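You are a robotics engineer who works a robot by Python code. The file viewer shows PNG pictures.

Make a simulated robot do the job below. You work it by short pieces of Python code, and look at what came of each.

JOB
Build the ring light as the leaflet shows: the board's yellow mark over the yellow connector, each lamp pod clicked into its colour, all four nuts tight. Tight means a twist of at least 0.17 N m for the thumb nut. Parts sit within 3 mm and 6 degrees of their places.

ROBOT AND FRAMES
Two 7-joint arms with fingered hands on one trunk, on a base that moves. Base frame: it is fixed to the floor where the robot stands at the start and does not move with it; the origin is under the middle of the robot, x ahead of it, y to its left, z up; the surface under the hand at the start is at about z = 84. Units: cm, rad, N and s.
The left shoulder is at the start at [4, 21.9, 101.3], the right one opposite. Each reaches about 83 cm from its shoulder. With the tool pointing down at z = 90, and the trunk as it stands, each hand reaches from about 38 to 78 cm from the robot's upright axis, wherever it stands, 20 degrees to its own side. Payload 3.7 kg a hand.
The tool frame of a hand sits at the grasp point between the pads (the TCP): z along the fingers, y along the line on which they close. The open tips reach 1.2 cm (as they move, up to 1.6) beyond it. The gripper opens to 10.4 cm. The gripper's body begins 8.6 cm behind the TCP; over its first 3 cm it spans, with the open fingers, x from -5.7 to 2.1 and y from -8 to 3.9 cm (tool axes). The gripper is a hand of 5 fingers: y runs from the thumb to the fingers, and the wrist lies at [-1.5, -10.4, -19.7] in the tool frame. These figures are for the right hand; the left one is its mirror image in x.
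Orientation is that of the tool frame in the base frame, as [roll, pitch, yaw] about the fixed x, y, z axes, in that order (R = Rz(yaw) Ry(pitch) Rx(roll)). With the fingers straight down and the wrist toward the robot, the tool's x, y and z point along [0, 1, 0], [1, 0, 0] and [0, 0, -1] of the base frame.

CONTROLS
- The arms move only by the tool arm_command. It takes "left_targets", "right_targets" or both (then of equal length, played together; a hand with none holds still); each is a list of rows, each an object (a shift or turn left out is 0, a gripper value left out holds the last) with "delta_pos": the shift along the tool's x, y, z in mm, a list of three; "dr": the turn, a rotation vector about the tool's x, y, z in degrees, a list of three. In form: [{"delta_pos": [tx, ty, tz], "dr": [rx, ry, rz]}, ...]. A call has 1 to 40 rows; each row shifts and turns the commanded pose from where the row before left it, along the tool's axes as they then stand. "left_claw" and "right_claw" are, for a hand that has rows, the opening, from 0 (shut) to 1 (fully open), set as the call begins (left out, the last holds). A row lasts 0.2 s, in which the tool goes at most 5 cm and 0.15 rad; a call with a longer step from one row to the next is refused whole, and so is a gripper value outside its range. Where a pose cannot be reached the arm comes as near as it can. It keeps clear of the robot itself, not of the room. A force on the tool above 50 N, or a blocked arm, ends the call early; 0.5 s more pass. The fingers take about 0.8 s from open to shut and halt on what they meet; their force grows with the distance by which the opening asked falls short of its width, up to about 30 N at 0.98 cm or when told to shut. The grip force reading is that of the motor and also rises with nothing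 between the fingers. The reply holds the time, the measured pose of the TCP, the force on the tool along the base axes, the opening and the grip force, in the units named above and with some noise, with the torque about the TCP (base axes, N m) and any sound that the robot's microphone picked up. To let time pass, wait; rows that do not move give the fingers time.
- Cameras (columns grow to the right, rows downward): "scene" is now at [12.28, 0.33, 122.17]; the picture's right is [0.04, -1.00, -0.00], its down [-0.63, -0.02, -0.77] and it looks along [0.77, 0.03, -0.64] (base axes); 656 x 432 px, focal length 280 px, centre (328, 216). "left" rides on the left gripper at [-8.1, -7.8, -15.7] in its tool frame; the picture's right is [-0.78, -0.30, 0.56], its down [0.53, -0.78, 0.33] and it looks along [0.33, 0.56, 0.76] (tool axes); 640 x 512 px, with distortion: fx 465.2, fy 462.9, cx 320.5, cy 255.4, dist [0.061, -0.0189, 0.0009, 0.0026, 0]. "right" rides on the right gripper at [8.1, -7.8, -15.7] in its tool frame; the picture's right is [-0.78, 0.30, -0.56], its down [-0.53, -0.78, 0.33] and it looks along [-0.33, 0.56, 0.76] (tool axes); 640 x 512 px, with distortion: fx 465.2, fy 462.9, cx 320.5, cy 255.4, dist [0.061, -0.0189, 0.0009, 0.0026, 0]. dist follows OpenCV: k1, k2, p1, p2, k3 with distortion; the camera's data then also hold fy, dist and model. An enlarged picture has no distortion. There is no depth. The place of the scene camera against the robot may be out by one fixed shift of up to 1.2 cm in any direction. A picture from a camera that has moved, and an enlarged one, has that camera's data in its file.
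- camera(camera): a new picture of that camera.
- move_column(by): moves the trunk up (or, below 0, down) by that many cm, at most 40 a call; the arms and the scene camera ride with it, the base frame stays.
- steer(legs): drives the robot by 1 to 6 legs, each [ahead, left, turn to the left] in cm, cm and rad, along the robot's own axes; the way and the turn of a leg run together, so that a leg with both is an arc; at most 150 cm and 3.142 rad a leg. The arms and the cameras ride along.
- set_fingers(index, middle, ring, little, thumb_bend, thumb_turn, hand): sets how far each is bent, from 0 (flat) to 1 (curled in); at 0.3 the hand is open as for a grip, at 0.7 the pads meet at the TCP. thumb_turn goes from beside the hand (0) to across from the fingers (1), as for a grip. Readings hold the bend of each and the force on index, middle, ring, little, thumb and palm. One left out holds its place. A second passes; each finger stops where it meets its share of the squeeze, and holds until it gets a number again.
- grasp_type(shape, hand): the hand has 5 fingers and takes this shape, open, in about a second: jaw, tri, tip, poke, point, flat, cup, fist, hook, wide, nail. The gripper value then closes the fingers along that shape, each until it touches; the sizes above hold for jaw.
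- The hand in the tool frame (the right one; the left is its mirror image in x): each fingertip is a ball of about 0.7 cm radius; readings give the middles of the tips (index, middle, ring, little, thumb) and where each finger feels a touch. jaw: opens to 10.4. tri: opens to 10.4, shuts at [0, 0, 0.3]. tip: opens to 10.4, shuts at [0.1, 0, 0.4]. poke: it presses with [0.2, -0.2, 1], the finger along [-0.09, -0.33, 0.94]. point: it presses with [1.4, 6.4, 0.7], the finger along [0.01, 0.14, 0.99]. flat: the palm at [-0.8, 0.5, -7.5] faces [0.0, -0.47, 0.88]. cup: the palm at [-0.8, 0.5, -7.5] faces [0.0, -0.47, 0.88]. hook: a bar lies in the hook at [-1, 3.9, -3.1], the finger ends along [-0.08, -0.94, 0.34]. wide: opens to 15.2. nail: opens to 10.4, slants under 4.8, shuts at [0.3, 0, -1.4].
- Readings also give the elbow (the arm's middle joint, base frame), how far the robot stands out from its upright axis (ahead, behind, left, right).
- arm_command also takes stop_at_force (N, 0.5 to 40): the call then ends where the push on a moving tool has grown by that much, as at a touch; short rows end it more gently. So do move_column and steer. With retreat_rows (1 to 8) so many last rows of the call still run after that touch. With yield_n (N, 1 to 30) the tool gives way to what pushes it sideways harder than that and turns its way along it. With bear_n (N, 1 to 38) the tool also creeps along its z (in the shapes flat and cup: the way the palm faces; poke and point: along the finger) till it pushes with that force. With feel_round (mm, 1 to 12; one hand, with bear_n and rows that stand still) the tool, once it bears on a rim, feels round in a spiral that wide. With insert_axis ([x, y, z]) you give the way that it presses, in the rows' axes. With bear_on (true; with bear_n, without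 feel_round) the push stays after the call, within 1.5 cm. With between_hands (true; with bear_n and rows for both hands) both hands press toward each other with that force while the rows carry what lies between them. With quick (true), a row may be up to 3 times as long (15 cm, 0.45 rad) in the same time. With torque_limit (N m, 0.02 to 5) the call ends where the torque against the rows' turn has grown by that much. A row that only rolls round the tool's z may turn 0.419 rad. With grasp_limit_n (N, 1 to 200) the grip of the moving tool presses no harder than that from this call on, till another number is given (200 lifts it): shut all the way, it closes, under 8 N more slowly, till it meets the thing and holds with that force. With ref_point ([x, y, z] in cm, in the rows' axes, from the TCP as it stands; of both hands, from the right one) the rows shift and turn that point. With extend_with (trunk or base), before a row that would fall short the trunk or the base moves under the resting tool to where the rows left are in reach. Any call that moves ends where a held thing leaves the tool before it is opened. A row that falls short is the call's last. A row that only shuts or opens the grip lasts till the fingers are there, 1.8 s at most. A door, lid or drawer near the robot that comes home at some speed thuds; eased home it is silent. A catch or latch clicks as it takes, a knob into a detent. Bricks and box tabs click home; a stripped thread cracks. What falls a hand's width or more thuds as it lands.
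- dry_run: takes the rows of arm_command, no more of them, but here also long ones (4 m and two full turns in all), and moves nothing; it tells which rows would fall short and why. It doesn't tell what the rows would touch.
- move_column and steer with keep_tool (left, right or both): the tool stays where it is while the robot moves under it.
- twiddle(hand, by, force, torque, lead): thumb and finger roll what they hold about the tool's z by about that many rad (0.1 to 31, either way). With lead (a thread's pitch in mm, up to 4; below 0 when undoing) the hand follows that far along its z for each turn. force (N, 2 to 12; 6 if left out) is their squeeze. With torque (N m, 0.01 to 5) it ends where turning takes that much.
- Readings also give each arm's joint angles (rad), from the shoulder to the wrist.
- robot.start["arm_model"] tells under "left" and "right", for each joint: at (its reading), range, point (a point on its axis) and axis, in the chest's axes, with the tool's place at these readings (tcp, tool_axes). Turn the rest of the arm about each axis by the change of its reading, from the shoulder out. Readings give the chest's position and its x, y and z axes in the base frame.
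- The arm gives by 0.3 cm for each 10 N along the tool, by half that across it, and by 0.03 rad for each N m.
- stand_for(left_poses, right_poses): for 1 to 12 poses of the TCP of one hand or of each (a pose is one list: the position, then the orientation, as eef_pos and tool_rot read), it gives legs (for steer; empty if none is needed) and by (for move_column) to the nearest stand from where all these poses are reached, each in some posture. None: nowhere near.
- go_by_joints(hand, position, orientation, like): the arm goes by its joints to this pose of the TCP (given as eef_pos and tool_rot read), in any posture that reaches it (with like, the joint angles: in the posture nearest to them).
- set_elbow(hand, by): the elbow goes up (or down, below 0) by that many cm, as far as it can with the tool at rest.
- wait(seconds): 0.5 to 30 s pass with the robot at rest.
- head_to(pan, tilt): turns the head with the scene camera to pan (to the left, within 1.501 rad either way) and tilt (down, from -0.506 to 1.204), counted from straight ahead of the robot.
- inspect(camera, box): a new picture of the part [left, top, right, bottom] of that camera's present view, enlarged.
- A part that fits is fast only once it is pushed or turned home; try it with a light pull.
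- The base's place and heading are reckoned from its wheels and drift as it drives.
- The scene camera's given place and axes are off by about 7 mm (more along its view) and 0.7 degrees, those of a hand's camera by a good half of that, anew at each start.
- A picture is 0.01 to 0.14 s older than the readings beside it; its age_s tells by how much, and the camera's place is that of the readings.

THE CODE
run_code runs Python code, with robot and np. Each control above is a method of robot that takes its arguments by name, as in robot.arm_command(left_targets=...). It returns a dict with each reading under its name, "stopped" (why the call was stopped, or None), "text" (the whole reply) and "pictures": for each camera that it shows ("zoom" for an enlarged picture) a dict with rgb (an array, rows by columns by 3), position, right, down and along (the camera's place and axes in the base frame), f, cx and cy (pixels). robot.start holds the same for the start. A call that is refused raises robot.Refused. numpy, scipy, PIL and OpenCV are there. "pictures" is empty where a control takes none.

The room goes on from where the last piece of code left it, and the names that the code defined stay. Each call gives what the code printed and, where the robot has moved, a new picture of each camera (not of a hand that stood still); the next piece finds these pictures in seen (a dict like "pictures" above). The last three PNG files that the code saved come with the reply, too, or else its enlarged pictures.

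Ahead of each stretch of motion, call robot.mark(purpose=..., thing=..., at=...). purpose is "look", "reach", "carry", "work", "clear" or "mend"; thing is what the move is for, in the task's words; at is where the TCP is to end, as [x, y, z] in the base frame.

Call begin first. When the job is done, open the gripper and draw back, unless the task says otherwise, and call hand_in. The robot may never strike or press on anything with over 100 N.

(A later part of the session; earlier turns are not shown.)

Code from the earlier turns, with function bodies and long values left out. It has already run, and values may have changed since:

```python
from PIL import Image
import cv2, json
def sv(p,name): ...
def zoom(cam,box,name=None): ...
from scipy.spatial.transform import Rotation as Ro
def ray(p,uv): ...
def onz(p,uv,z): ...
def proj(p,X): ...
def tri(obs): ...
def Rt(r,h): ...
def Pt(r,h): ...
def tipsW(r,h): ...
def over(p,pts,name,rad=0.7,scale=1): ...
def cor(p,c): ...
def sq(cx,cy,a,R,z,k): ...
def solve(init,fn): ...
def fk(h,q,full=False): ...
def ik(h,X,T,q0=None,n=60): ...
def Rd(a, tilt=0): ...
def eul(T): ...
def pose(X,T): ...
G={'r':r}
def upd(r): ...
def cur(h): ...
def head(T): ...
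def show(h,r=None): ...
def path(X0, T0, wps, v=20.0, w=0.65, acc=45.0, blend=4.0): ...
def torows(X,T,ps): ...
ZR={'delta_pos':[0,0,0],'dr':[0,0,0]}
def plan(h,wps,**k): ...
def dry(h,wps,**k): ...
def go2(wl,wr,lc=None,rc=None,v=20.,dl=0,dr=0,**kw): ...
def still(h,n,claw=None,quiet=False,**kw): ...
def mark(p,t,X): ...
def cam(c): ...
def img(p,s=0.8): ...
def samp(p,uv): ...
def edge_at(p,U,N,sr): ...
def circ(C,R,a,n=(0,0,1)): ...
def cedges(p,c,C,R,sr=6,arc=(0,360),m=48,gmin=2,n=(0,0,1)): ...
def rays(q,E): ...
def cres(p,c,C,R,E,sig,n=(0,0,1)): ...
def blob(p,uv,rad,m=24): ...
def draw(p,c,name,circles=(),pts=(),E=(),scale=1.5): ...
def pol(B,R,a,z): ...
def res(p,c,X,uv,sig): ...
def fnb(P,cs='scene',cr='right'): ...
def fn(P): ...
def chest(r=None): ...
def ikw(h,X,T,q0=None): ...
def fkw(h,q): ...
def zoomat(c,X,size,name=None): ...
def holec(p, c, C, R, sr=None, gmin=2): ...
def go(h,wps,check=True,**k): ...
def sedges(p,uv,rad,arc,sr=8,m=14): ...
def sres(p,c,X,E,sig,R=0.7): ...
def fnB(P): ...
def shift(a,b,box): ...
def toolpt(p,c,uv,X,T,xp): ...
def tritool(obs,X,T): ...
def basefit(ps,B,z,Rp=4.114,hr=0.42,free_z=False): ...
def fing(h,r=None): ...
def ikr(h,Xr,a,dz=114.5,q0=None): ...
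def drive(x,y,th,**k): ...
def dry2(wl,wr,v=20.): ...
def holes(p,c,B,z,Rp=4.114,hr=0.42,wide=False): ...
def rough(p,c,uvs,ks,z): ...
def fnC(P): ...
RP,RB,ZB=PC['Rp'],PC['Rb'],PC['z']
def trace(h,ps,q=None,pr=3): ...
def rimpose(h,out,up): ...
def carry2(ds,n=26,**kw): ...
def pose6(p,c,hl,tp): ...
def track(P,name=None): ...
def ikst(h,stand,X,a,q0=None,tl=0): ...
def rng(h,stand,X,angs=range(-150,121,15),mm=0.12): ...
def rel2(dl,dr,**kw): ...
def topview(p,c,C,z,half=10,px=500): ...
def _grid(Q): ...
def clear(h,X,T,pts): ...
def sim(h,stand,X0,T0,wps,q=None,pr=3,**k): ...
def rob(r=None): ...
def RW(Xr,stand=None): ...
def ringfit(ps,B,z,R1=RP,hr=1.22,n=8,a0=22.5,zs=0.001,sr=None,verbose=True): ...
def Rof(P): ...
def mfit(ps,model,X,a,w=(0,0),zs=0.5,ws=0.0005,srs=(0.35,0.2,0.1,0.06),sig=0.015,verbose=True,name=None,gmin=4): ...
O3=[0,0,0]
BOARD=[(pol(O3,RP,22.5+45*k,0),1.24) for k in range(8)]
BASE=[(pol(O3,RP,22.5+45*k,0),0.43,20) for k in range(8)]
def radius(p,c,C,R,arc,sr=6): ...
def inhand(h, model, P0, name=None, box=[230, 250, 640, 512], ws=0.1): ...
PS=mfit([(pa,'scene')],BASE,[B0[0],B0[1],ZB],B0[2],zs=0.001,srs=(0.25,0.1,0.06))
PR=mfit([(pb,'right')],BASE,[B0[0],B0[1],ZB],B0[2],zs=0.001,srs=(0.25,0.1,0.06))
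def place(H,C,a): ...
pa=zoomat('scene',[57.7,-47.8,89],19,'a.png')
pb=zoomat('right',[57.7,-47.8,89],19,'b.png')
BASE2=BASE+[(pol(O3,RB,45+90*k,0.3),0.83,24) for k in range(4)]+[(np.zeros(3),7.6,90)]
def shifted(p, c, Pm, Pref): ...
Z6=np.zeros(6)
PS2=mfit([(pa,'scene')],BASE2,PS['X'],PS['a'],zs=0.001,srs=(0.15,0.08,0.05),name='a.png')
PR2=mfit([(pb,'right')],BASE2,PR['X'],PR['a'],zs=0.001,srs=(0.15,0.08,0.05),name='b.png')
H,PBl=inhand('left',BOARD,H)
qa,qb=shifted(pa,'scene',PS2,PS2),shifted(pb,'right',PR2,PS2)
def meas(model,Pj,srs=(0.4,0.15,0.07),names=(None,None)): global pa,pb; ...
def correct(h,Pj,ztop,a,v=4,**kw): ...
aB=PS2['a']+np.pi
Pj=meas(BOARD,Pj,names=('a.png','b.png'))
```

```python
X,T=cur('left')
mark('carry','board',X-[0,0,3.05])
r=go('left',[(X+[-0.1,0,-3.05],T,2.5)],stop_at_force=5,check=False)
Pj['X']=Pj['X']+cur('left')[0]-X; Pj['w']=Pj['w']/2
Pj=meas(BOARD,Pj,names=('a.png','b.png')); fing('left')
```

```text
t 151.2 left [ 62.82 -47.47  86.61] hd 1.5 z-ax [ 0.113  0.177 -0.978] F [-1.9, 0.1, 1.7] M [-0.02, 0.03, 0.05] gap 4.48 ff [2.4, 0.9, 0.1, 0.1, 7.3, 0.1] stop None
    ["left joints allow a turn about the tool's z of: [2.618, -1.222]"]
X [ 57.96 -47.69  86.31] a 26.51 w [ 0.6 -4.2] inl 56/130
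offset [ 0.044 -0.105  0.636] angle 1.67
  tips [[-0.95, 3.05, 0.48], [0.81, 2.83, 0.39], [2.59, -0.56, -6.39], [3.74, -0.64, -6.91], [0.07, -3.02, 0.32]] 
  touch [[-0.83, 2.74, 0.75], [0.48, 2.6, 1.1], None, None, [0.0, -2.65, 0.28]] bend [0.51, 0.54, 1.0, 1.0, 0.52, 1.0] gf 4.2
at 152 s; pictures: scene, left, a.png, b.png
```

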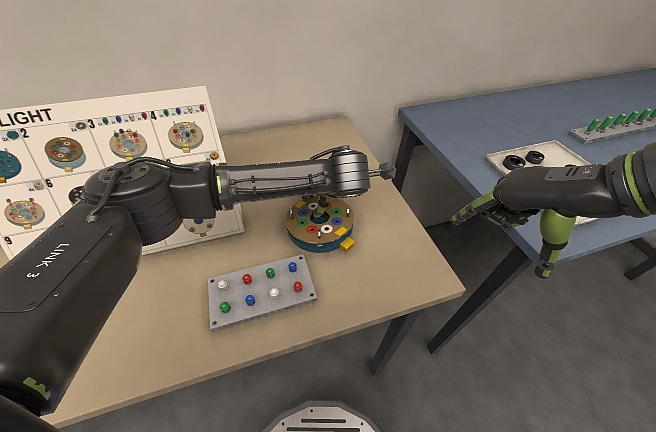

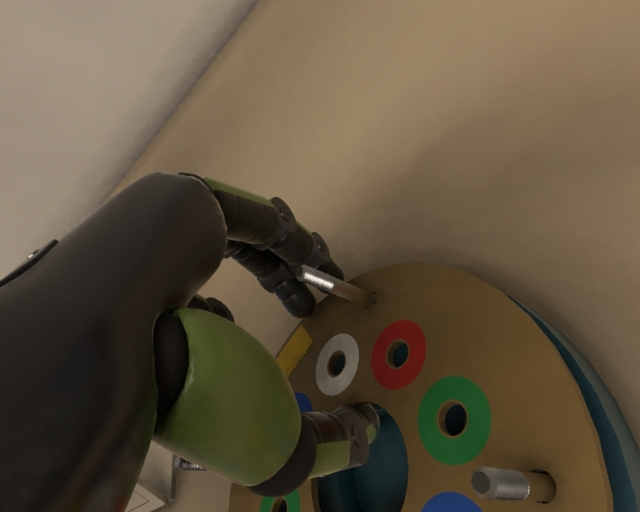

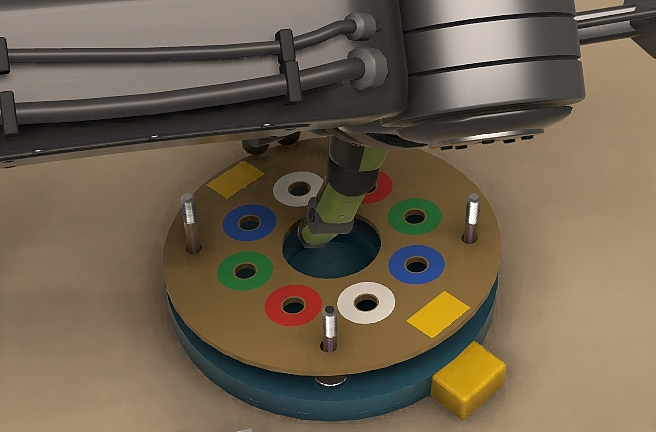

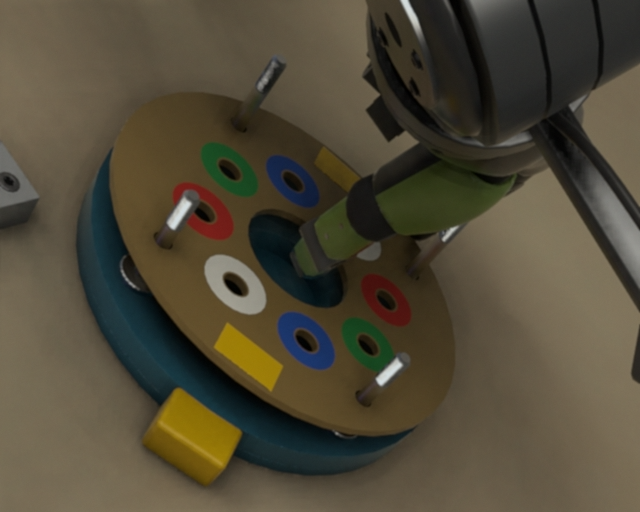

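```python
mark('clear','board',cur('left')[0])
r=still('left',3,claw=0.66,grasp_limit_n=200); fing('left')
pa=zoomat('scene',PS2['X']+[0,0,2],19,'a.png'); pb=zoomat('right',PS2['X']+[0,0,2],19,'b.png')
```

```text
t 154.2 left [ 62.81 -47.45  86.61] hd 1.4 z-ax [ 0.112  0.174 -0.978] F [0.3, -0.5, -0.3] M [0.02, -0.01, 0.03] gap 6.99 ff [0.0, 0.0, 0.0, 0.0, 0.0, 0.0] stop None
    ["left joints allow a turn about the tool's z of: [2.618, -1.222]"]
  tips [[-0.86, 4.18, 0.4], [0.77, 4.13, 0.31], [2.46, -0.72, -5.61], [3.62, -0.67, -6.23], [0.03, -4.28, 0.26]] 
  touch None bend [0.43, 0.44, 0.95, 0.96, 0.43, 0.99] gf 0.0
at 154 s; pictures: scene, left, a.png, b.png
```

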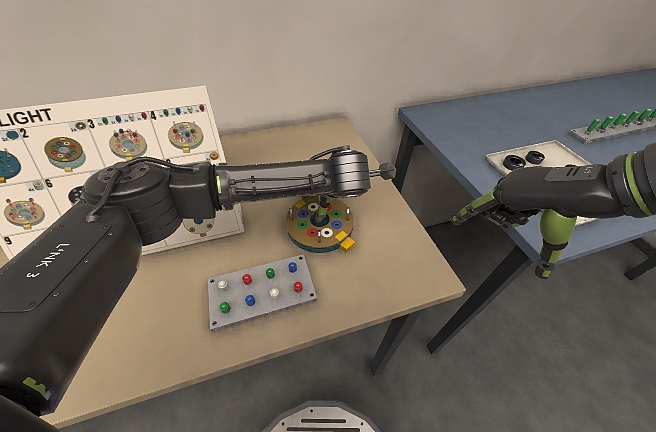

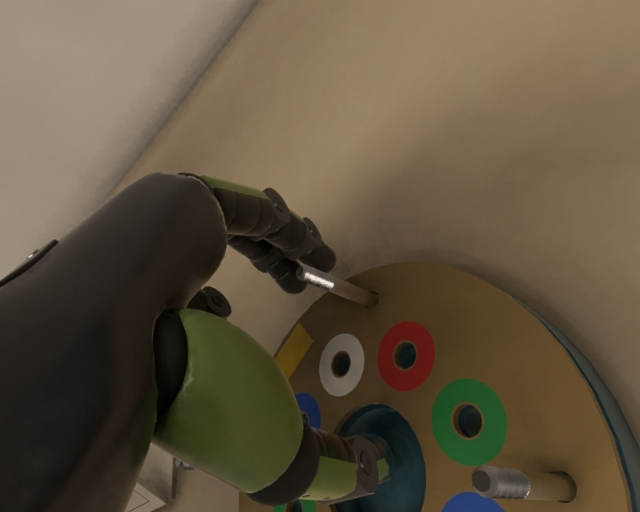

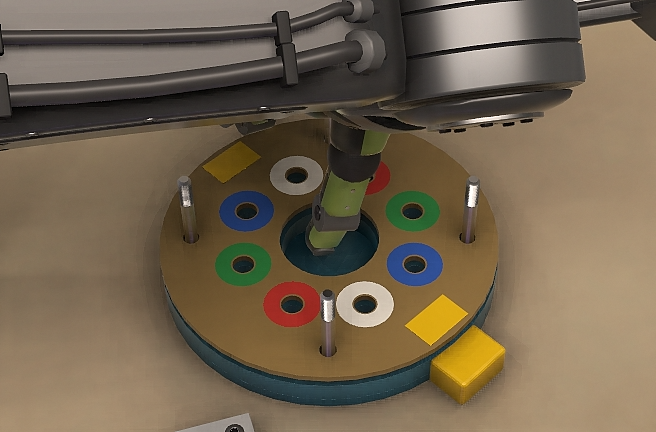

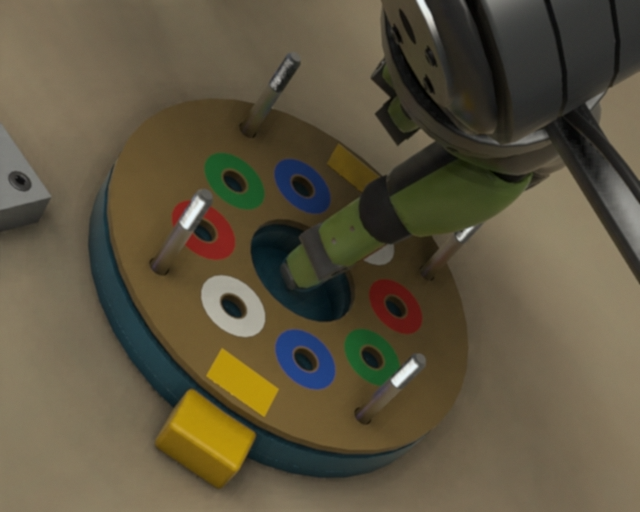

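```python
Pj=dict(X=np.r_[PS2['X'][:2],86.28],a=aB,w=np.zeros(2)); Pj=meas(BOARD,Pj)
rs=zoomat('scene',[46.5,-32,86],17,'a.png'); rr=zoom('right',[0,0,200,125],'b.png')
X,T=cur('left'); 
print('ring DIP',tritool([(zoom('left',[150,260,280,350],'c.png'),'left',(0,0)),(pb,'right',(383,118))],X,T) if 0 else '')
zoom('left',[150,250,330,360],'c.png');
```

```text
X [ 57.92 -47.57  86.31] a 24.55 w [ 0.2 -0.2] inl 266/347
offset [0.007 0.02  0.635] angle -0.28
ring DIP
at 159 s; pictures: a.png, b.png, c.png
```

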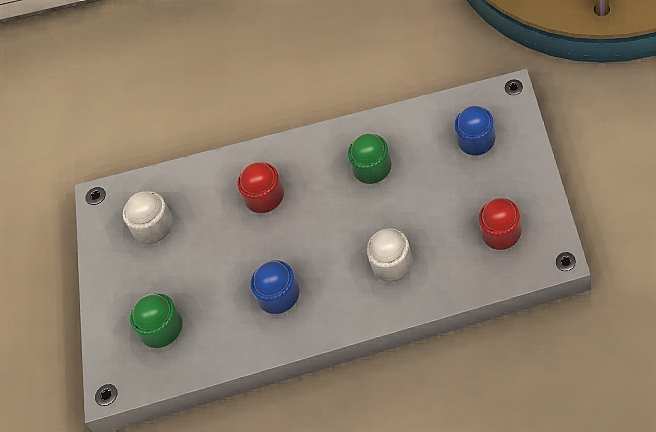

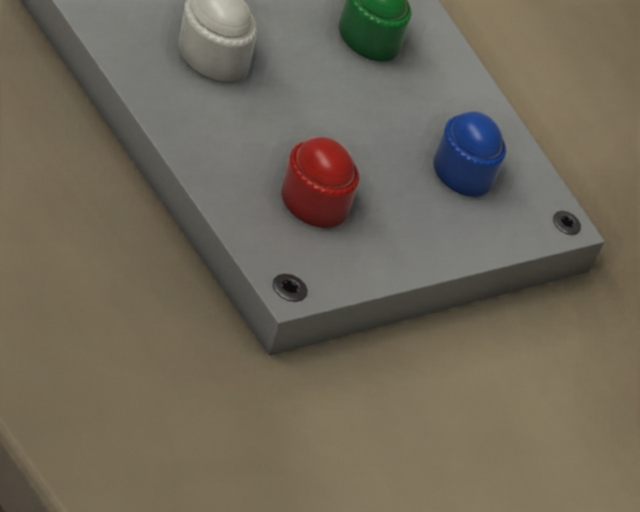

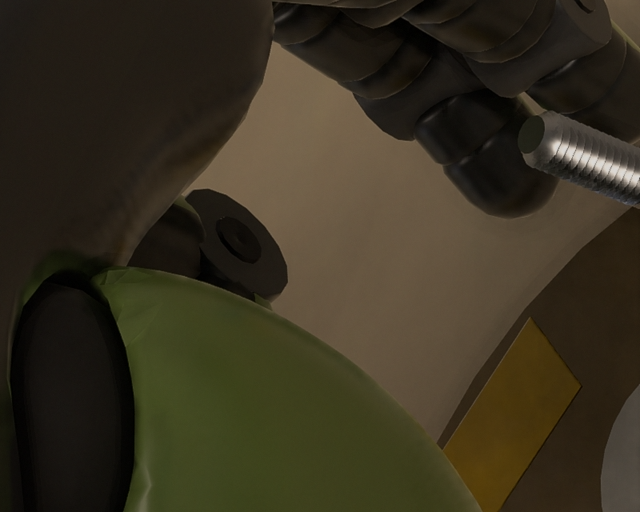

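```python
from scipy.spatial import ConvexHull
print('ring hinge',toolpt(zoom('left',[150,250,330,360]),'left',(238,239),*cur('left'),1.85))
_A=np.linspace(0,2*np.pi,32,endpoint=False)
def solid(X,prof,n=(0,0,1)):
    n=np.array(n,float); n/=np.linalg.norm(n)
    return np.concatenate([circ(np.array(X)+n*z,r,_A,n) for r,z in prof])
def sil(p,c,pts,sr,m=40,gmin=3):
    q=cor(p,c); U=proj(q,pts); Hh=U[ConvexHull(U).vertices]; Hh=np.r_[Hh,Hh[:1]]
    d=np.r_[0,np.cumsum(np.linalg.norm(np.diff(Hh,axis=0),axis=1))]; s=np.linspace(0,d[-1],m,endpoint=False)+0.01
    i=np.searchsorted(d,s)-1; t=(Hh[i+1]-Hh[i])/(d[i+1]-d[i])[:,None]; V=Hh[i]+t*(s-d[i])[:,None]; N=np.stack([t[:,1],-t[:,0]],1)
    N*=np.sign(((V-V.mean(0))*N).sum(1))[:,None]; k=q['f']/np.linalg.norm(pts.mean(0)-q['position'])
    E,g,ok=edge_at(p,V,N,max(2.,sr*k)); ok&=g>gmin
    return E[ok],N[ok],k
def silres(p,c,pts,E,N,k,sig):
    e=((E*N).sum(1)-(proj(cor(p,c),pts)@N.T).max(0))/k/sig
    return np.sign(e)*np.sqrt(2*np.log1p(e*e/2))
def podprof(R=0.8,hb=1.3,rd=0.7,ht=1.95):
    return [(R,0),(R,hb)]+[(rd*np.cos(a),ht-rd+rd*np.sin(a)) for a in np.radians([15,30,45,60,75,89])]
def drawsil(p,c,ptsl,name,E=(),scale=1.5):
    q=cor(p,c); im=cv2.resize(p['rgb'],None,fx=scale,fy=scale,interpolation=cv2.INTER_CUBIC); f=lambda u:(int((u[0]*scale-.5)*16),int((u[1]*scale-.5)*16))
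    for pts in ptsl:
        U=proj(q,pts); U=U[ConvexHull(U).vertices]; cv2.polylines(im,[np.array([f(u) for u in U],np.int32)],True,(255,0,255),1,cv2.LINE_AA,4)
    for u in E: cv2.circle(im,f(u),20,(0,255,0),-1,cv2.LINE_AA,4)
    Image.fromarray(im).save(name)
qs=shifted(rs,'scene',PS2,PS2); qr=shifted(rr,'right',PR2,PS2)
scr=[tri([(qs,a),(qr,b)]) for a,b in [((514,87),(566,222)),((566,261),(290,287))]]; print(scr)
zr=np.mean([s[0][2] for s in scr])
names=['white','red','green','blue','green','blue','white','red']
uv=[(148,217),(261,187),(370,158),(475,130),(157,320),(275,287),(389,254),(500,223)]
Pp=dict(xy=np.array([onz(qs,u,zr+0.9)[:2] for u in uv]).ravel(),s=np.array([0.8,1.3,0.7,1.95]),z=zr)
for sr in (0.25,0.12,0.07):
    ob=[]
    for i in range(8):
        for p in ((qs,qr) if i in (2,3,6,7) else (qs,)):
            ob.append((i,p,*sil(p,Z6,solid(np.r_[Pp['xy'][2*i:2*i+2],Pp['z']],podprof(*Pp['s'])),sr)))
    Pp,sd,s=solve(Pp,lambda P:[silres(p,Z6,solid(np.r_[P['xy'][2*i:2*i+2],P['z']],podprof(*P['s'])),E,N,k,0.025) for i,p,E,N,k in ob]+[[(P['z']-zr)/0.03]])
print(Pp['s'],sd['s'],Pp['z']); POD=Pp['xy'].reshape(8,2); print(POD)
drawsil(qs,Z6,[solid(np.r_[x,Pp['z']],podprof(*Pp['s'])) for x in POD],'a.png'); drawsil(qr,Z6,[solid(np.r_[POD[i],Pp['z']],podprof(*Pp['s'])) for i in (2,3,6,7)],'b.png')
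```

```text
ring hinge [ 1.85   2.274 -3.914]
[(array([ 50.017, -40.656,  85.617]), [0.03, 0.03]), (array([ 41.682, -40.199,  85.573]), [0.05, 0.05])]
[0.778 1.328 0.635 1.969] [0.002 0.011 0.085 0.045] 85.57404367090474
[[ 48.927 -25.324]
 [ 48.67  -29.701]
 [ 48.389 -34.07 ]
 [ 48.157 -38.451]
 [ 44.532 -25.084]
 [ 44.285 -29.463]
 [ 44.04  -33.826]
 [ 43.762 -38.216]]
at 161 s; pictures: a.png, b.png
```

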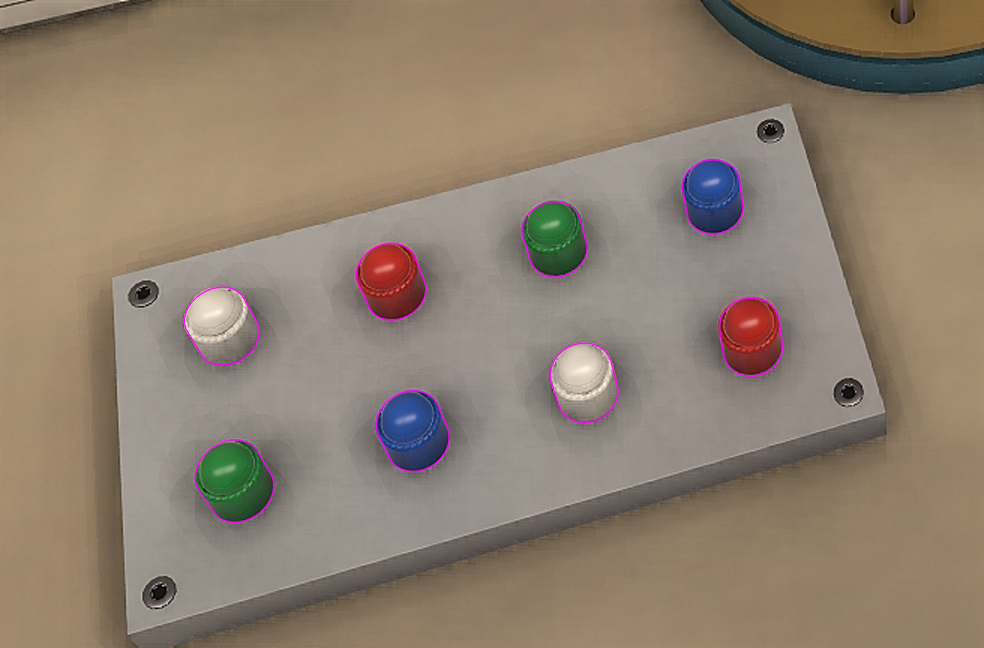

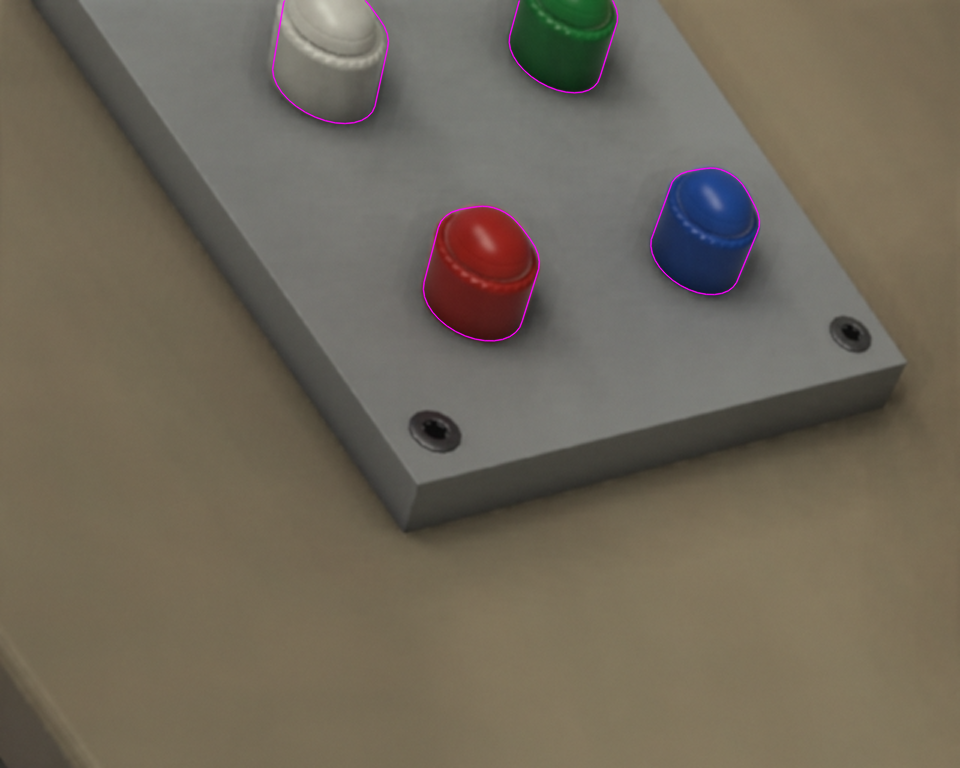

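```python
o,ps_=rob(); stand=(o[0],o[1],ps_,114.5)
def marg(h,X,angs):
    out=[]
    for a in angs:
        q,e,m,pts=ikst(h,stand,X,a+ps_); out.append('%5.2f'%m if e<0.1 else '  -- ')
    return ' '.join(out)
angs=range(-125,126,25); print(' '*14,' '.join('%5d'%a for a in angs))
SOCK={k:pol(np.r_[PS2['X'][:2],PS2['a']],RP,22.5+45*k,86.31) for k in range(8)}
for h in ('left','right'):
    for i in (0,3,4,7): print('%-5s pod %d   '%(h,i),marg(h,np.r_[POD[i],87],angs))
    for k in (1,3,5,7): print('%-5s sock %d  '%(h,k),marg(h,SOCK[k]+[0,0,1.3],angs))
print({k:round((np.degrees(PS2['a'])+22.5+45*k-ps_)%360) for k in range(8)})
```

```text
-125  -100   -75   -50   -25     0    25    50    75   100   125
left  pod 0     0.54  0.47  0.31  0.15  0.02   --   0.00  0.12  0.00   --    -- 
left  pod 3     0.59  0.63  0.45  0.30  0.22  0.24  0.21  0.25  0.00  0.01   -- 
left  pod 4     0.44  0.31  0.15   --    --    --    --   0.02   --    --    -- 
left  pod 7     0.65  0.48  0.31  0.17  0.11  0.14  0.23  0.12   --    --    -- 
left  sock 1    0.41  0.61  0.72  0.76  0.73  0.50  0.28  0.29  0.16   --    -- 
left  sock 3    0.35  0.63  0.81  0.87  0.80  0.56  0.32  0.25  0.23  0.09   -- 
left  sock 5    0.45  0.68  0.88  0.73  0.62  0.47  0.25  0.29  0.24  0.15  0.00
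left  sock 7    0.51  0.74  0.87  0.70  0.63  0.41  0.31  0.29  0.22  0.11  0.00
right pod 0      --    --    --    --    --   0.10  0.26  0.38  0.43  0.41  0.31
right pod 3      --    --   0.07  0.20  0.28  0.27  0.46  0.49  0.61  0.76  0.65
right pod 4      --    --    --    --    --   0.07  0.25  0.39  0.47  0.46  0.38
right pod 7      --    --    --   0.16  0.25  0.31  0.31  0.32  0.43  0.60  0.70
right sock 1     --   0.10  0.22  0.31  0.29  0.52  0.77  0.89  0.85  0.66  0.40
right sock 3     --    --   0.10  0.28  0.31  0.54  0.69  0.72  0.67  0.53  0.19
right sock 5     --    --   0.12  0.26  0.23  0.43  0.68  0.74  0.72  0.62  0.47
right sock 7    0.00  0.10  0.22  0.29  0.31  0.41  0.61  0.69  0.86  0.73  0.50
{0: 249, 1: 294, 2: 339, 3: 24, 4: 69, 5: 114, 6: 159, 7: 204}
at 161 s; pictures: none, as the robot has not moved
```

```python
ZR_=85.57; PPROF=podprof(0.78,1.33,0.64,1.97)
CMD={}; ERR=[]
def arm(h,rows,claw=None,**kw):
    a={h+'_targets':rows}
    if claw is not None: a[h+'_claw']=float(claw)
    r=upd(robot.arm_command(**a,**kw))
    if h in CMD and not r['stopped'] and 'bear_n' not in kw:
        X,T=CMD[h]
        for w in rows: X=X+T@np.array(w.get('delta_pos',[0,0,0]))/10; T=T@Ro.from_rotvec(np.radians(w.get('dr',[0,0,0]))).as_matrix()
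        CMD[h]=(X,T); ERR.append(Pt(r,h)-X)
    else: CMD[h]=cur(h)
    return r
def sh(h,tag=''):
    r=G['r']; X,T=cur(h); ex=[l for l in r['text'].split('\n') if not l.startswith(('left','right','time','trunk','robot x','stands','chest','head p','stopped'))]
    print(tag,'t',r['time'],np.round(X,2),'hd %.1f'%head(T),'tilt',np.round(np.degrees(T[:2,2]),1),'F',r[h+'_wrist_force'],'gap',r[h+'_finger_gap'],'ff',r[h+'_finger forces'][:2]+r[h+'_finger forces'][4:5],'m-c',np.round(X-CMD[h][0],2) if h in CMD else '',(r['stopped'] or '')[:70],ex or '')
def mv(h,wps,claw=None,hold=0,pre=0,v=20.,w=0.65,blend=4.,frm='meas',check=True,tag='',**kw):
    X,T=cur(h) if frm=='meas' or h not in CMD else CMD[h]
    rows=[ZR]*pre+torows(X,T,path(X,T,wps,v=v,w=w,blend=blend))+[ZR]*hold
    assert len(rows)<=40,len(rows)
    if check:
        t=robot.dry_run(**{h+'_targets':rows})['text']
        if 'every row is in reach' not in t: raise RuntimeError(t)
    r=arm(h,rows,claw,**kw); sh(h,tag); return r
CMD['left']=cur('left')
X,T=cur('left'); hp=-48.3; T1=Rd(hp); X1=np.r_[POD[2],89.8]-T1@[-0.03,0.09,0]
mark('reach','green lamp pod',X1)
r=mv('left',[(X+[0,0,3],T,8,1.5),(X+[-0.5,0.5,7.5],Rd(-3),15,3),(X1+[1,-1,4.5],Rd(hp+5),20,3),(X1,T1,10)])
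r=arm('left',[ZR],claw=0.27); sh('left'); print(X1,r['left_elbow'],r['left_joint angles'])
p=zoom('left',[250,200,560,480],'a.png'); pr=zoom('right',[0,0,200,125],'b.png'); pscn=zoomat('scene',X1,14,'c.png')
```

```text
t 164.9 [ 48.46 -34.08  89.47] hd -47.9 tilt [0.4 0. ] F [-0.6, 0.9, 1.0] gap 6.99 ff [0.0, 0.1, 0.0] m-c [ 0.11 -0.1  -0.33]  
 t 166.4 [ 48.45 -34.03  89.49] hd -47.9 tilt [0.4 0. ] F [0.3, -0.1, -0.6] gap 2.66 ff [0.0, 0.0, 0.0] m-c [ 0.1  -0.05 -0.31]  
[ 48.352 -33.982  89.8  ] [49.27, 3.24, 108.32] [1.25, 0.894, -1.457, 2.407, 0.759, -1.309, 1.101]
at 167 s; pictures: scene, left, a.png, b.png, c.png
```

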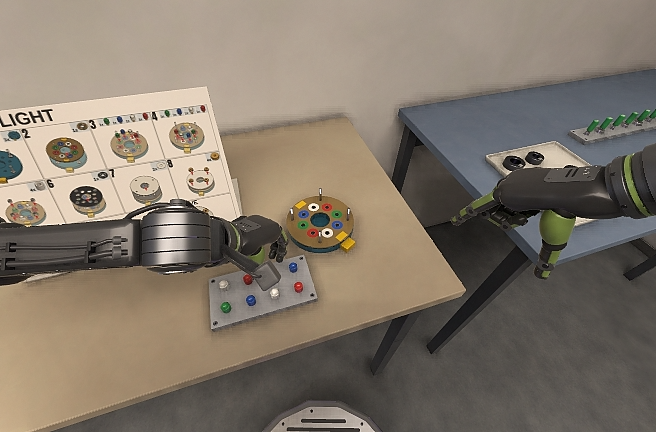

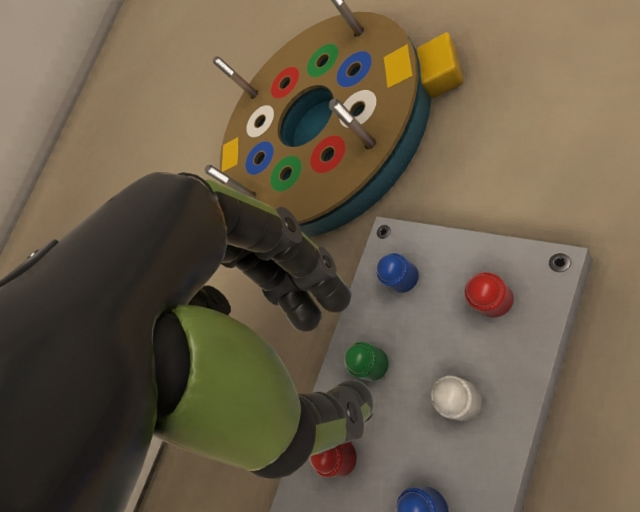

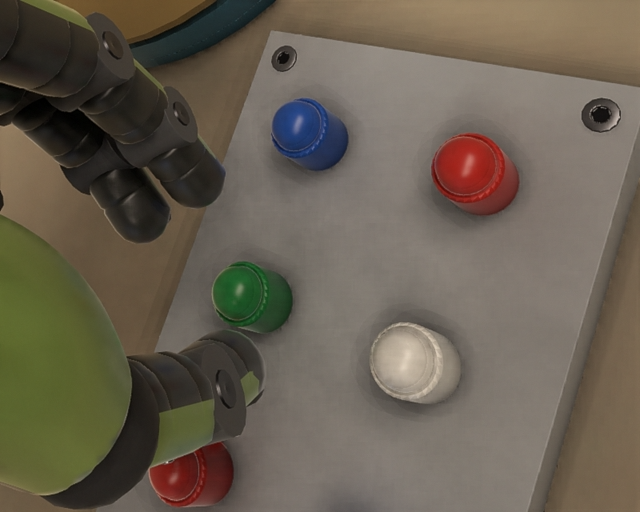

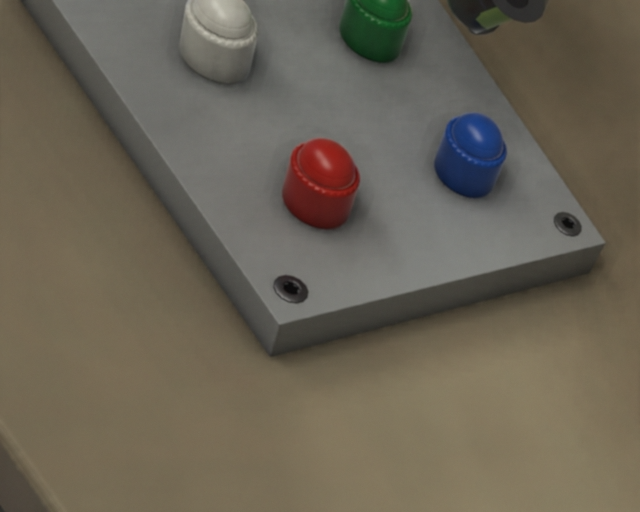

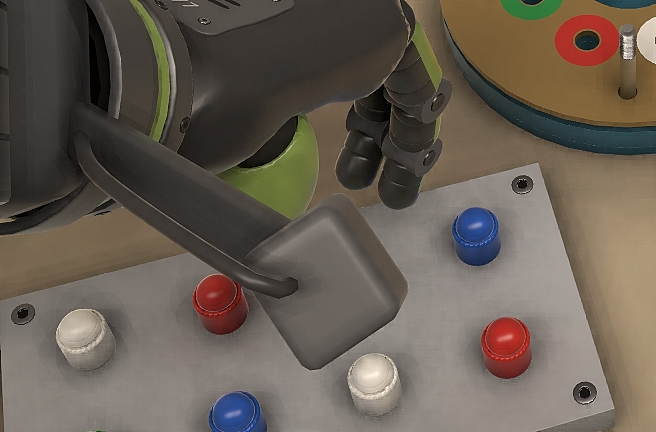

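```python
LEFTP=set(range(8))
def rackfit(p,c,ids,name=None,d0=(0,0,0),zs=0.2):
    d=np.array(d0,float)
    for sr in (0.35,0.18,0.08):
        ob=[(i,*sil(p,c,solid(np.r_[POD[i],ZR_]+d,PPROF),sr,m=32)) for i in ids]
        ob=[o for o in ob if len(o[1])>3]
        P,sd,s=solve(dict(d=d),lambda P:[silres(p,c,solid(np.r_[POD[i],ZR_]+P['d'],PPROF),E,N,k,max(0.02,sr/4)) for i,E,N,k in ob]+[[P['d'][2]/zs]]); d=P['d']
    print('rack d',np.round(d,2),'inl %d/%d'%((np.abs(s.fun)<1.3).sum(),len(s.fun)))
    if name: drawsil(p,c,[solid(np.r_[POD[i],ZR_]+d,PPROF) for i in ids],name,np.concatenate([o[1] for o in ob]))
    return d
def fg(h):
    r=G['r']; print('   tips',[r[h+'_fingertips'][i] for i in (0,1,4)],'touch',[r[h+'_touch'][i] for i in (0,1,4)] if r.get(h+'_touch') else None)
d=rackfit(p,'left',[2,3,6,7],'a.png')
Xg=np.r_[POD[2],ZR_+1.3]+d-T1@[-0.03,0.09,0]
mark('reach','green lamp pod',Xg)
r=mv('left',[(Xg+[0,0,1.0],T1,6,0.5),(Xg+[0,0,0.15],T1,4)]); print(Xg)
r=arm('left',[ZR]*2,bear_n=2); sh('left'); fg('left')
```

```text
rack d [ 0.13  0.02 -0.19] inl 114/124
 t 168.2 [ 48.55 -33.95  86.69] hd -48.7 tilt [-0.2  0. ] F [-0.1, 0.4, -0.2] gap 2.71 ff [0.0, 0.0, 0.0] m-c [ 0.18 -0.04 -0.45]  
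[ 48.483 -33.96   86.677]
 t 168.9 [ 48.49 -33.92  86.68] hd -48.7 tilt [-0.2  0. ] F [0.2, -0.4, -0.3] gap 2.71 ff [0.1, 0.0, 0.1] m-c [0. 0. 0.]  
   tips [[-0.92, 2.0, 0.38], [0.77, 2.09, 0.45], [0.02, -2.18, 0.22]] touch None
at 169 s; pictures: scene, left, a.png
```

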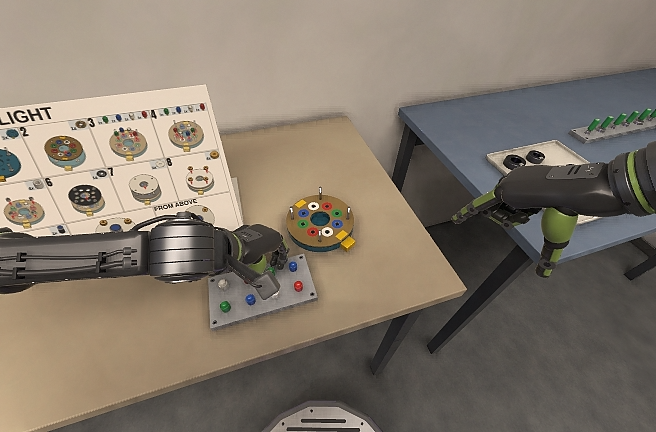

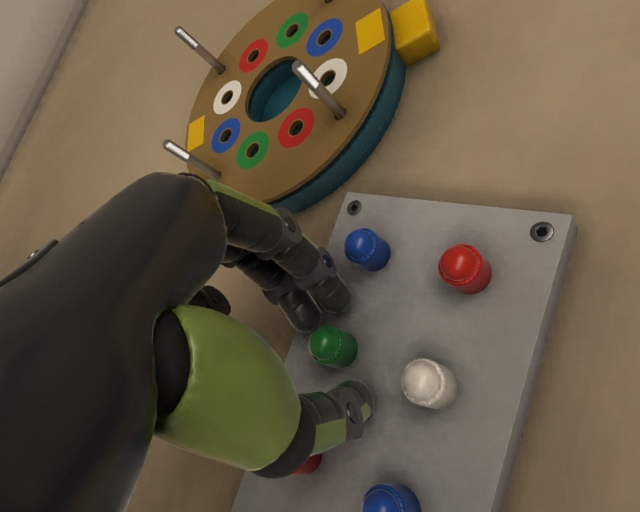

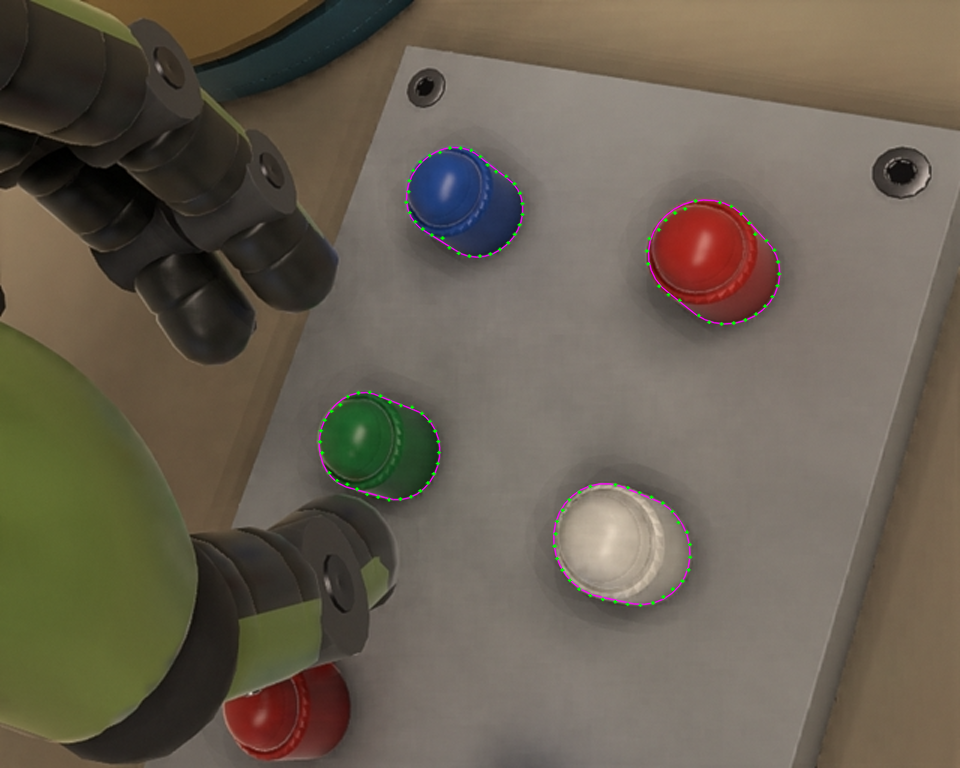

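```python
p=zoom('left',[250,200,560,480]); d=rackfit(p,'left',[2,3,6,7],d0=d); X,T=cur('left'); print('pod foot in tool',T.T@(np.r_[POD[2],ZR_]+d-X))
r=arm('left',[ZR]*3,claw=0.0,grasp_limit_n=5); sh('left'); fg('left')
X,T=cur('left')
mark('carry','green lamp pod',X+[0,0,2.5])
r=mv('left',[(X+[0,0,2.5],T,3.5)]); fg('left')
p=zoom('left',[270,280,410,420],'a.png'); pr=zoom('right',[40,0,200,100],'b.png'); pscn=zoomat('scene',X1,12,'c.png')
```

```text
rack d [ 0.04  0.11 -0.1 ] inl 115/125
pod foot in tool [-0.07  -0.008  1.211]
 t 173.1 [ 48.49 -33.93  86.72] hd -48.7 tilt [-0.2  0. ] F [0.8, -1.0, 0.2] gap 1.0 ff [0.9, 2.5, 2.5] m-c [ 0.   -0.01  0.04]  
   tips [[-0.94, 0.9, 0.41], [0.89, 1.22, 0.38], [0.05, -1.23, 0.28]] touch [[-0.32, 0.69, 0.4], [0.57, 0.79, 0.5], [0.06, -0.67, 0.13]]
 t 174.4 [ 48.43 -33.93  89.17] hd -48.7 tilt [-0.1 -0. ] F [-0.5, -0.6, -0.5] gap 1.04 ff [1.3, 3.0, 3.9] m-c [-0.06 -0.01 -0.01]  
   tips [[-0.95, 0.94, 0.32], [0.89, 1.22, 0.38], [0.05, -1.23, 0.28]] touch [[-0.41, 0.57, 0.35], [0.58, 0.85, 0.49], [0.12, -0.67, 0.18]]
at 175 s; pictures: scene, left, a.png, b.png, c.png
```

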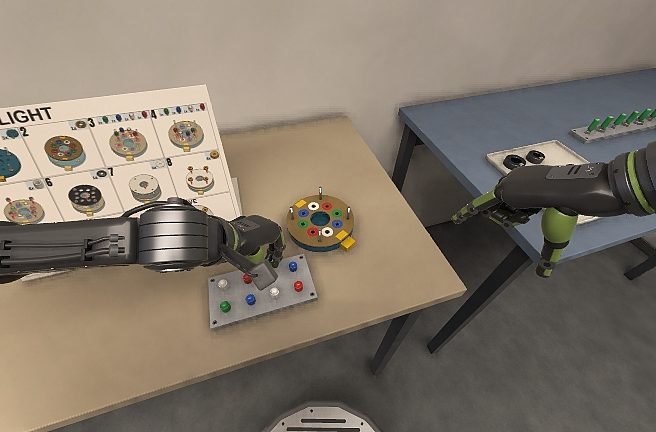

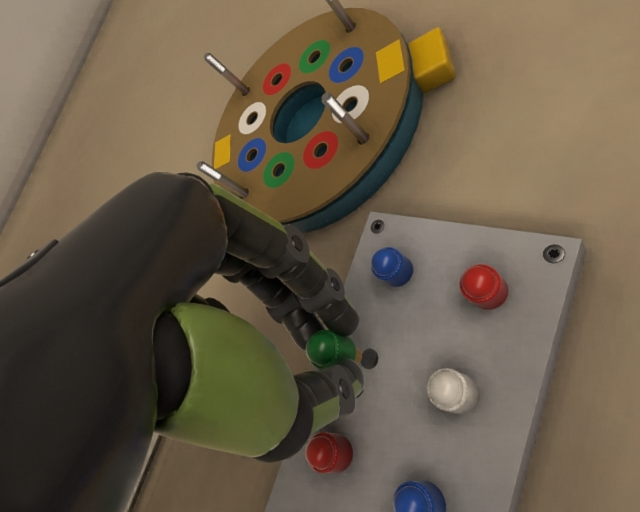

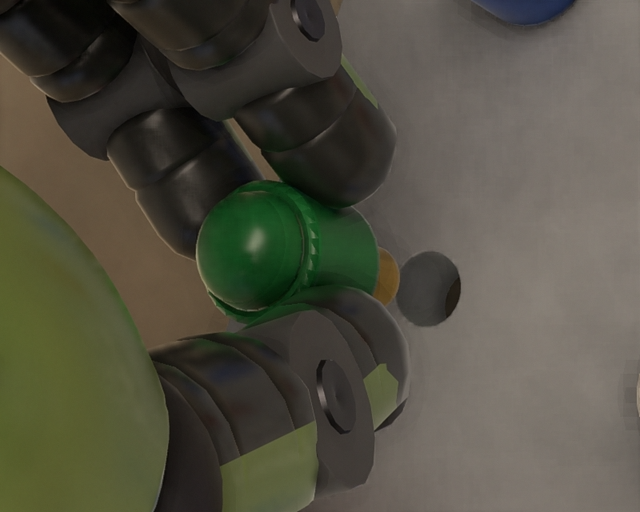

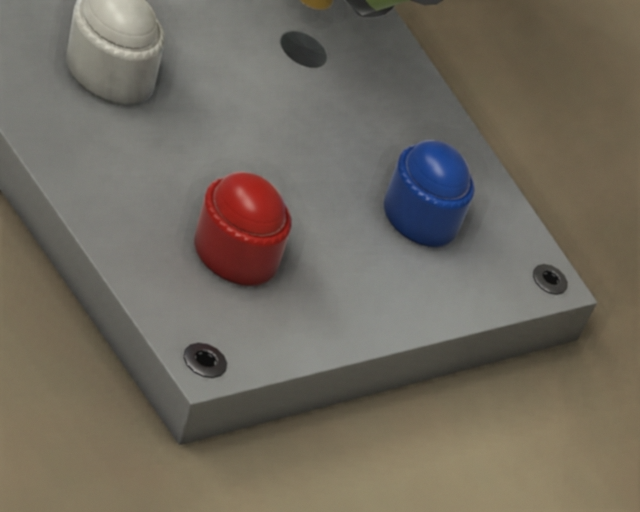

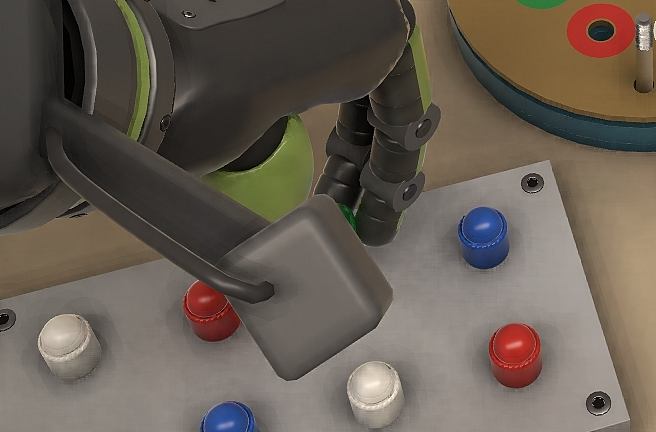

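```python
PBD=dict(X=np.array([57.92,-47.57,86.31]),a=np.radians(24.55-180),w=np.zeros(2))
def sock(k): return pol(np.r_[PBD['X'][:2],PBD['a']],RP,22.5+45*k,PBD['X'][2])
X,T=cur('left'); T2=Rd(-66+ps_); X2=sock(5)+[0,0,2.95]-T2@[0.05,0.08,0]
mark('carry','green lamp pod',X2)
r=mv('left',[(X+[0.3,-0.3,3.4],T,12,2),(X2+[-0.5,0.5,3.4],T2,15,2),(X2,T2,8)]); fg('left')
p=zoom('left',[250,200,560,500],'a.png'); pr=zoomat('right',sock(5)+[0,-2,1],14,'b.png'); pscn=zoomat('scene',sock(5)+[0,-2,1],14,'c.png')
```

```text
t 177.7 [ 57.66 -43.47  89.23] hd -87.5 tilt [ 0.2 -0. ] F [-0.8, 0.3, -0.5] gap 1.07 ff [1.0, 3.9, 4.2] m-c [-0.12 -0.08 -0.03]  
   tips [[-0.91, 0.85, 0.39], [0.89, 1.22, 0.38], [0.0, -1.29, 0.16]] touch [[-0.4, 0.61, 0.38], [0.6, 0.85, 0.43], [0.13, -0.75, 0.24]]
at 178 s; pictures: scene, left, a.png, b.png, c.png
```

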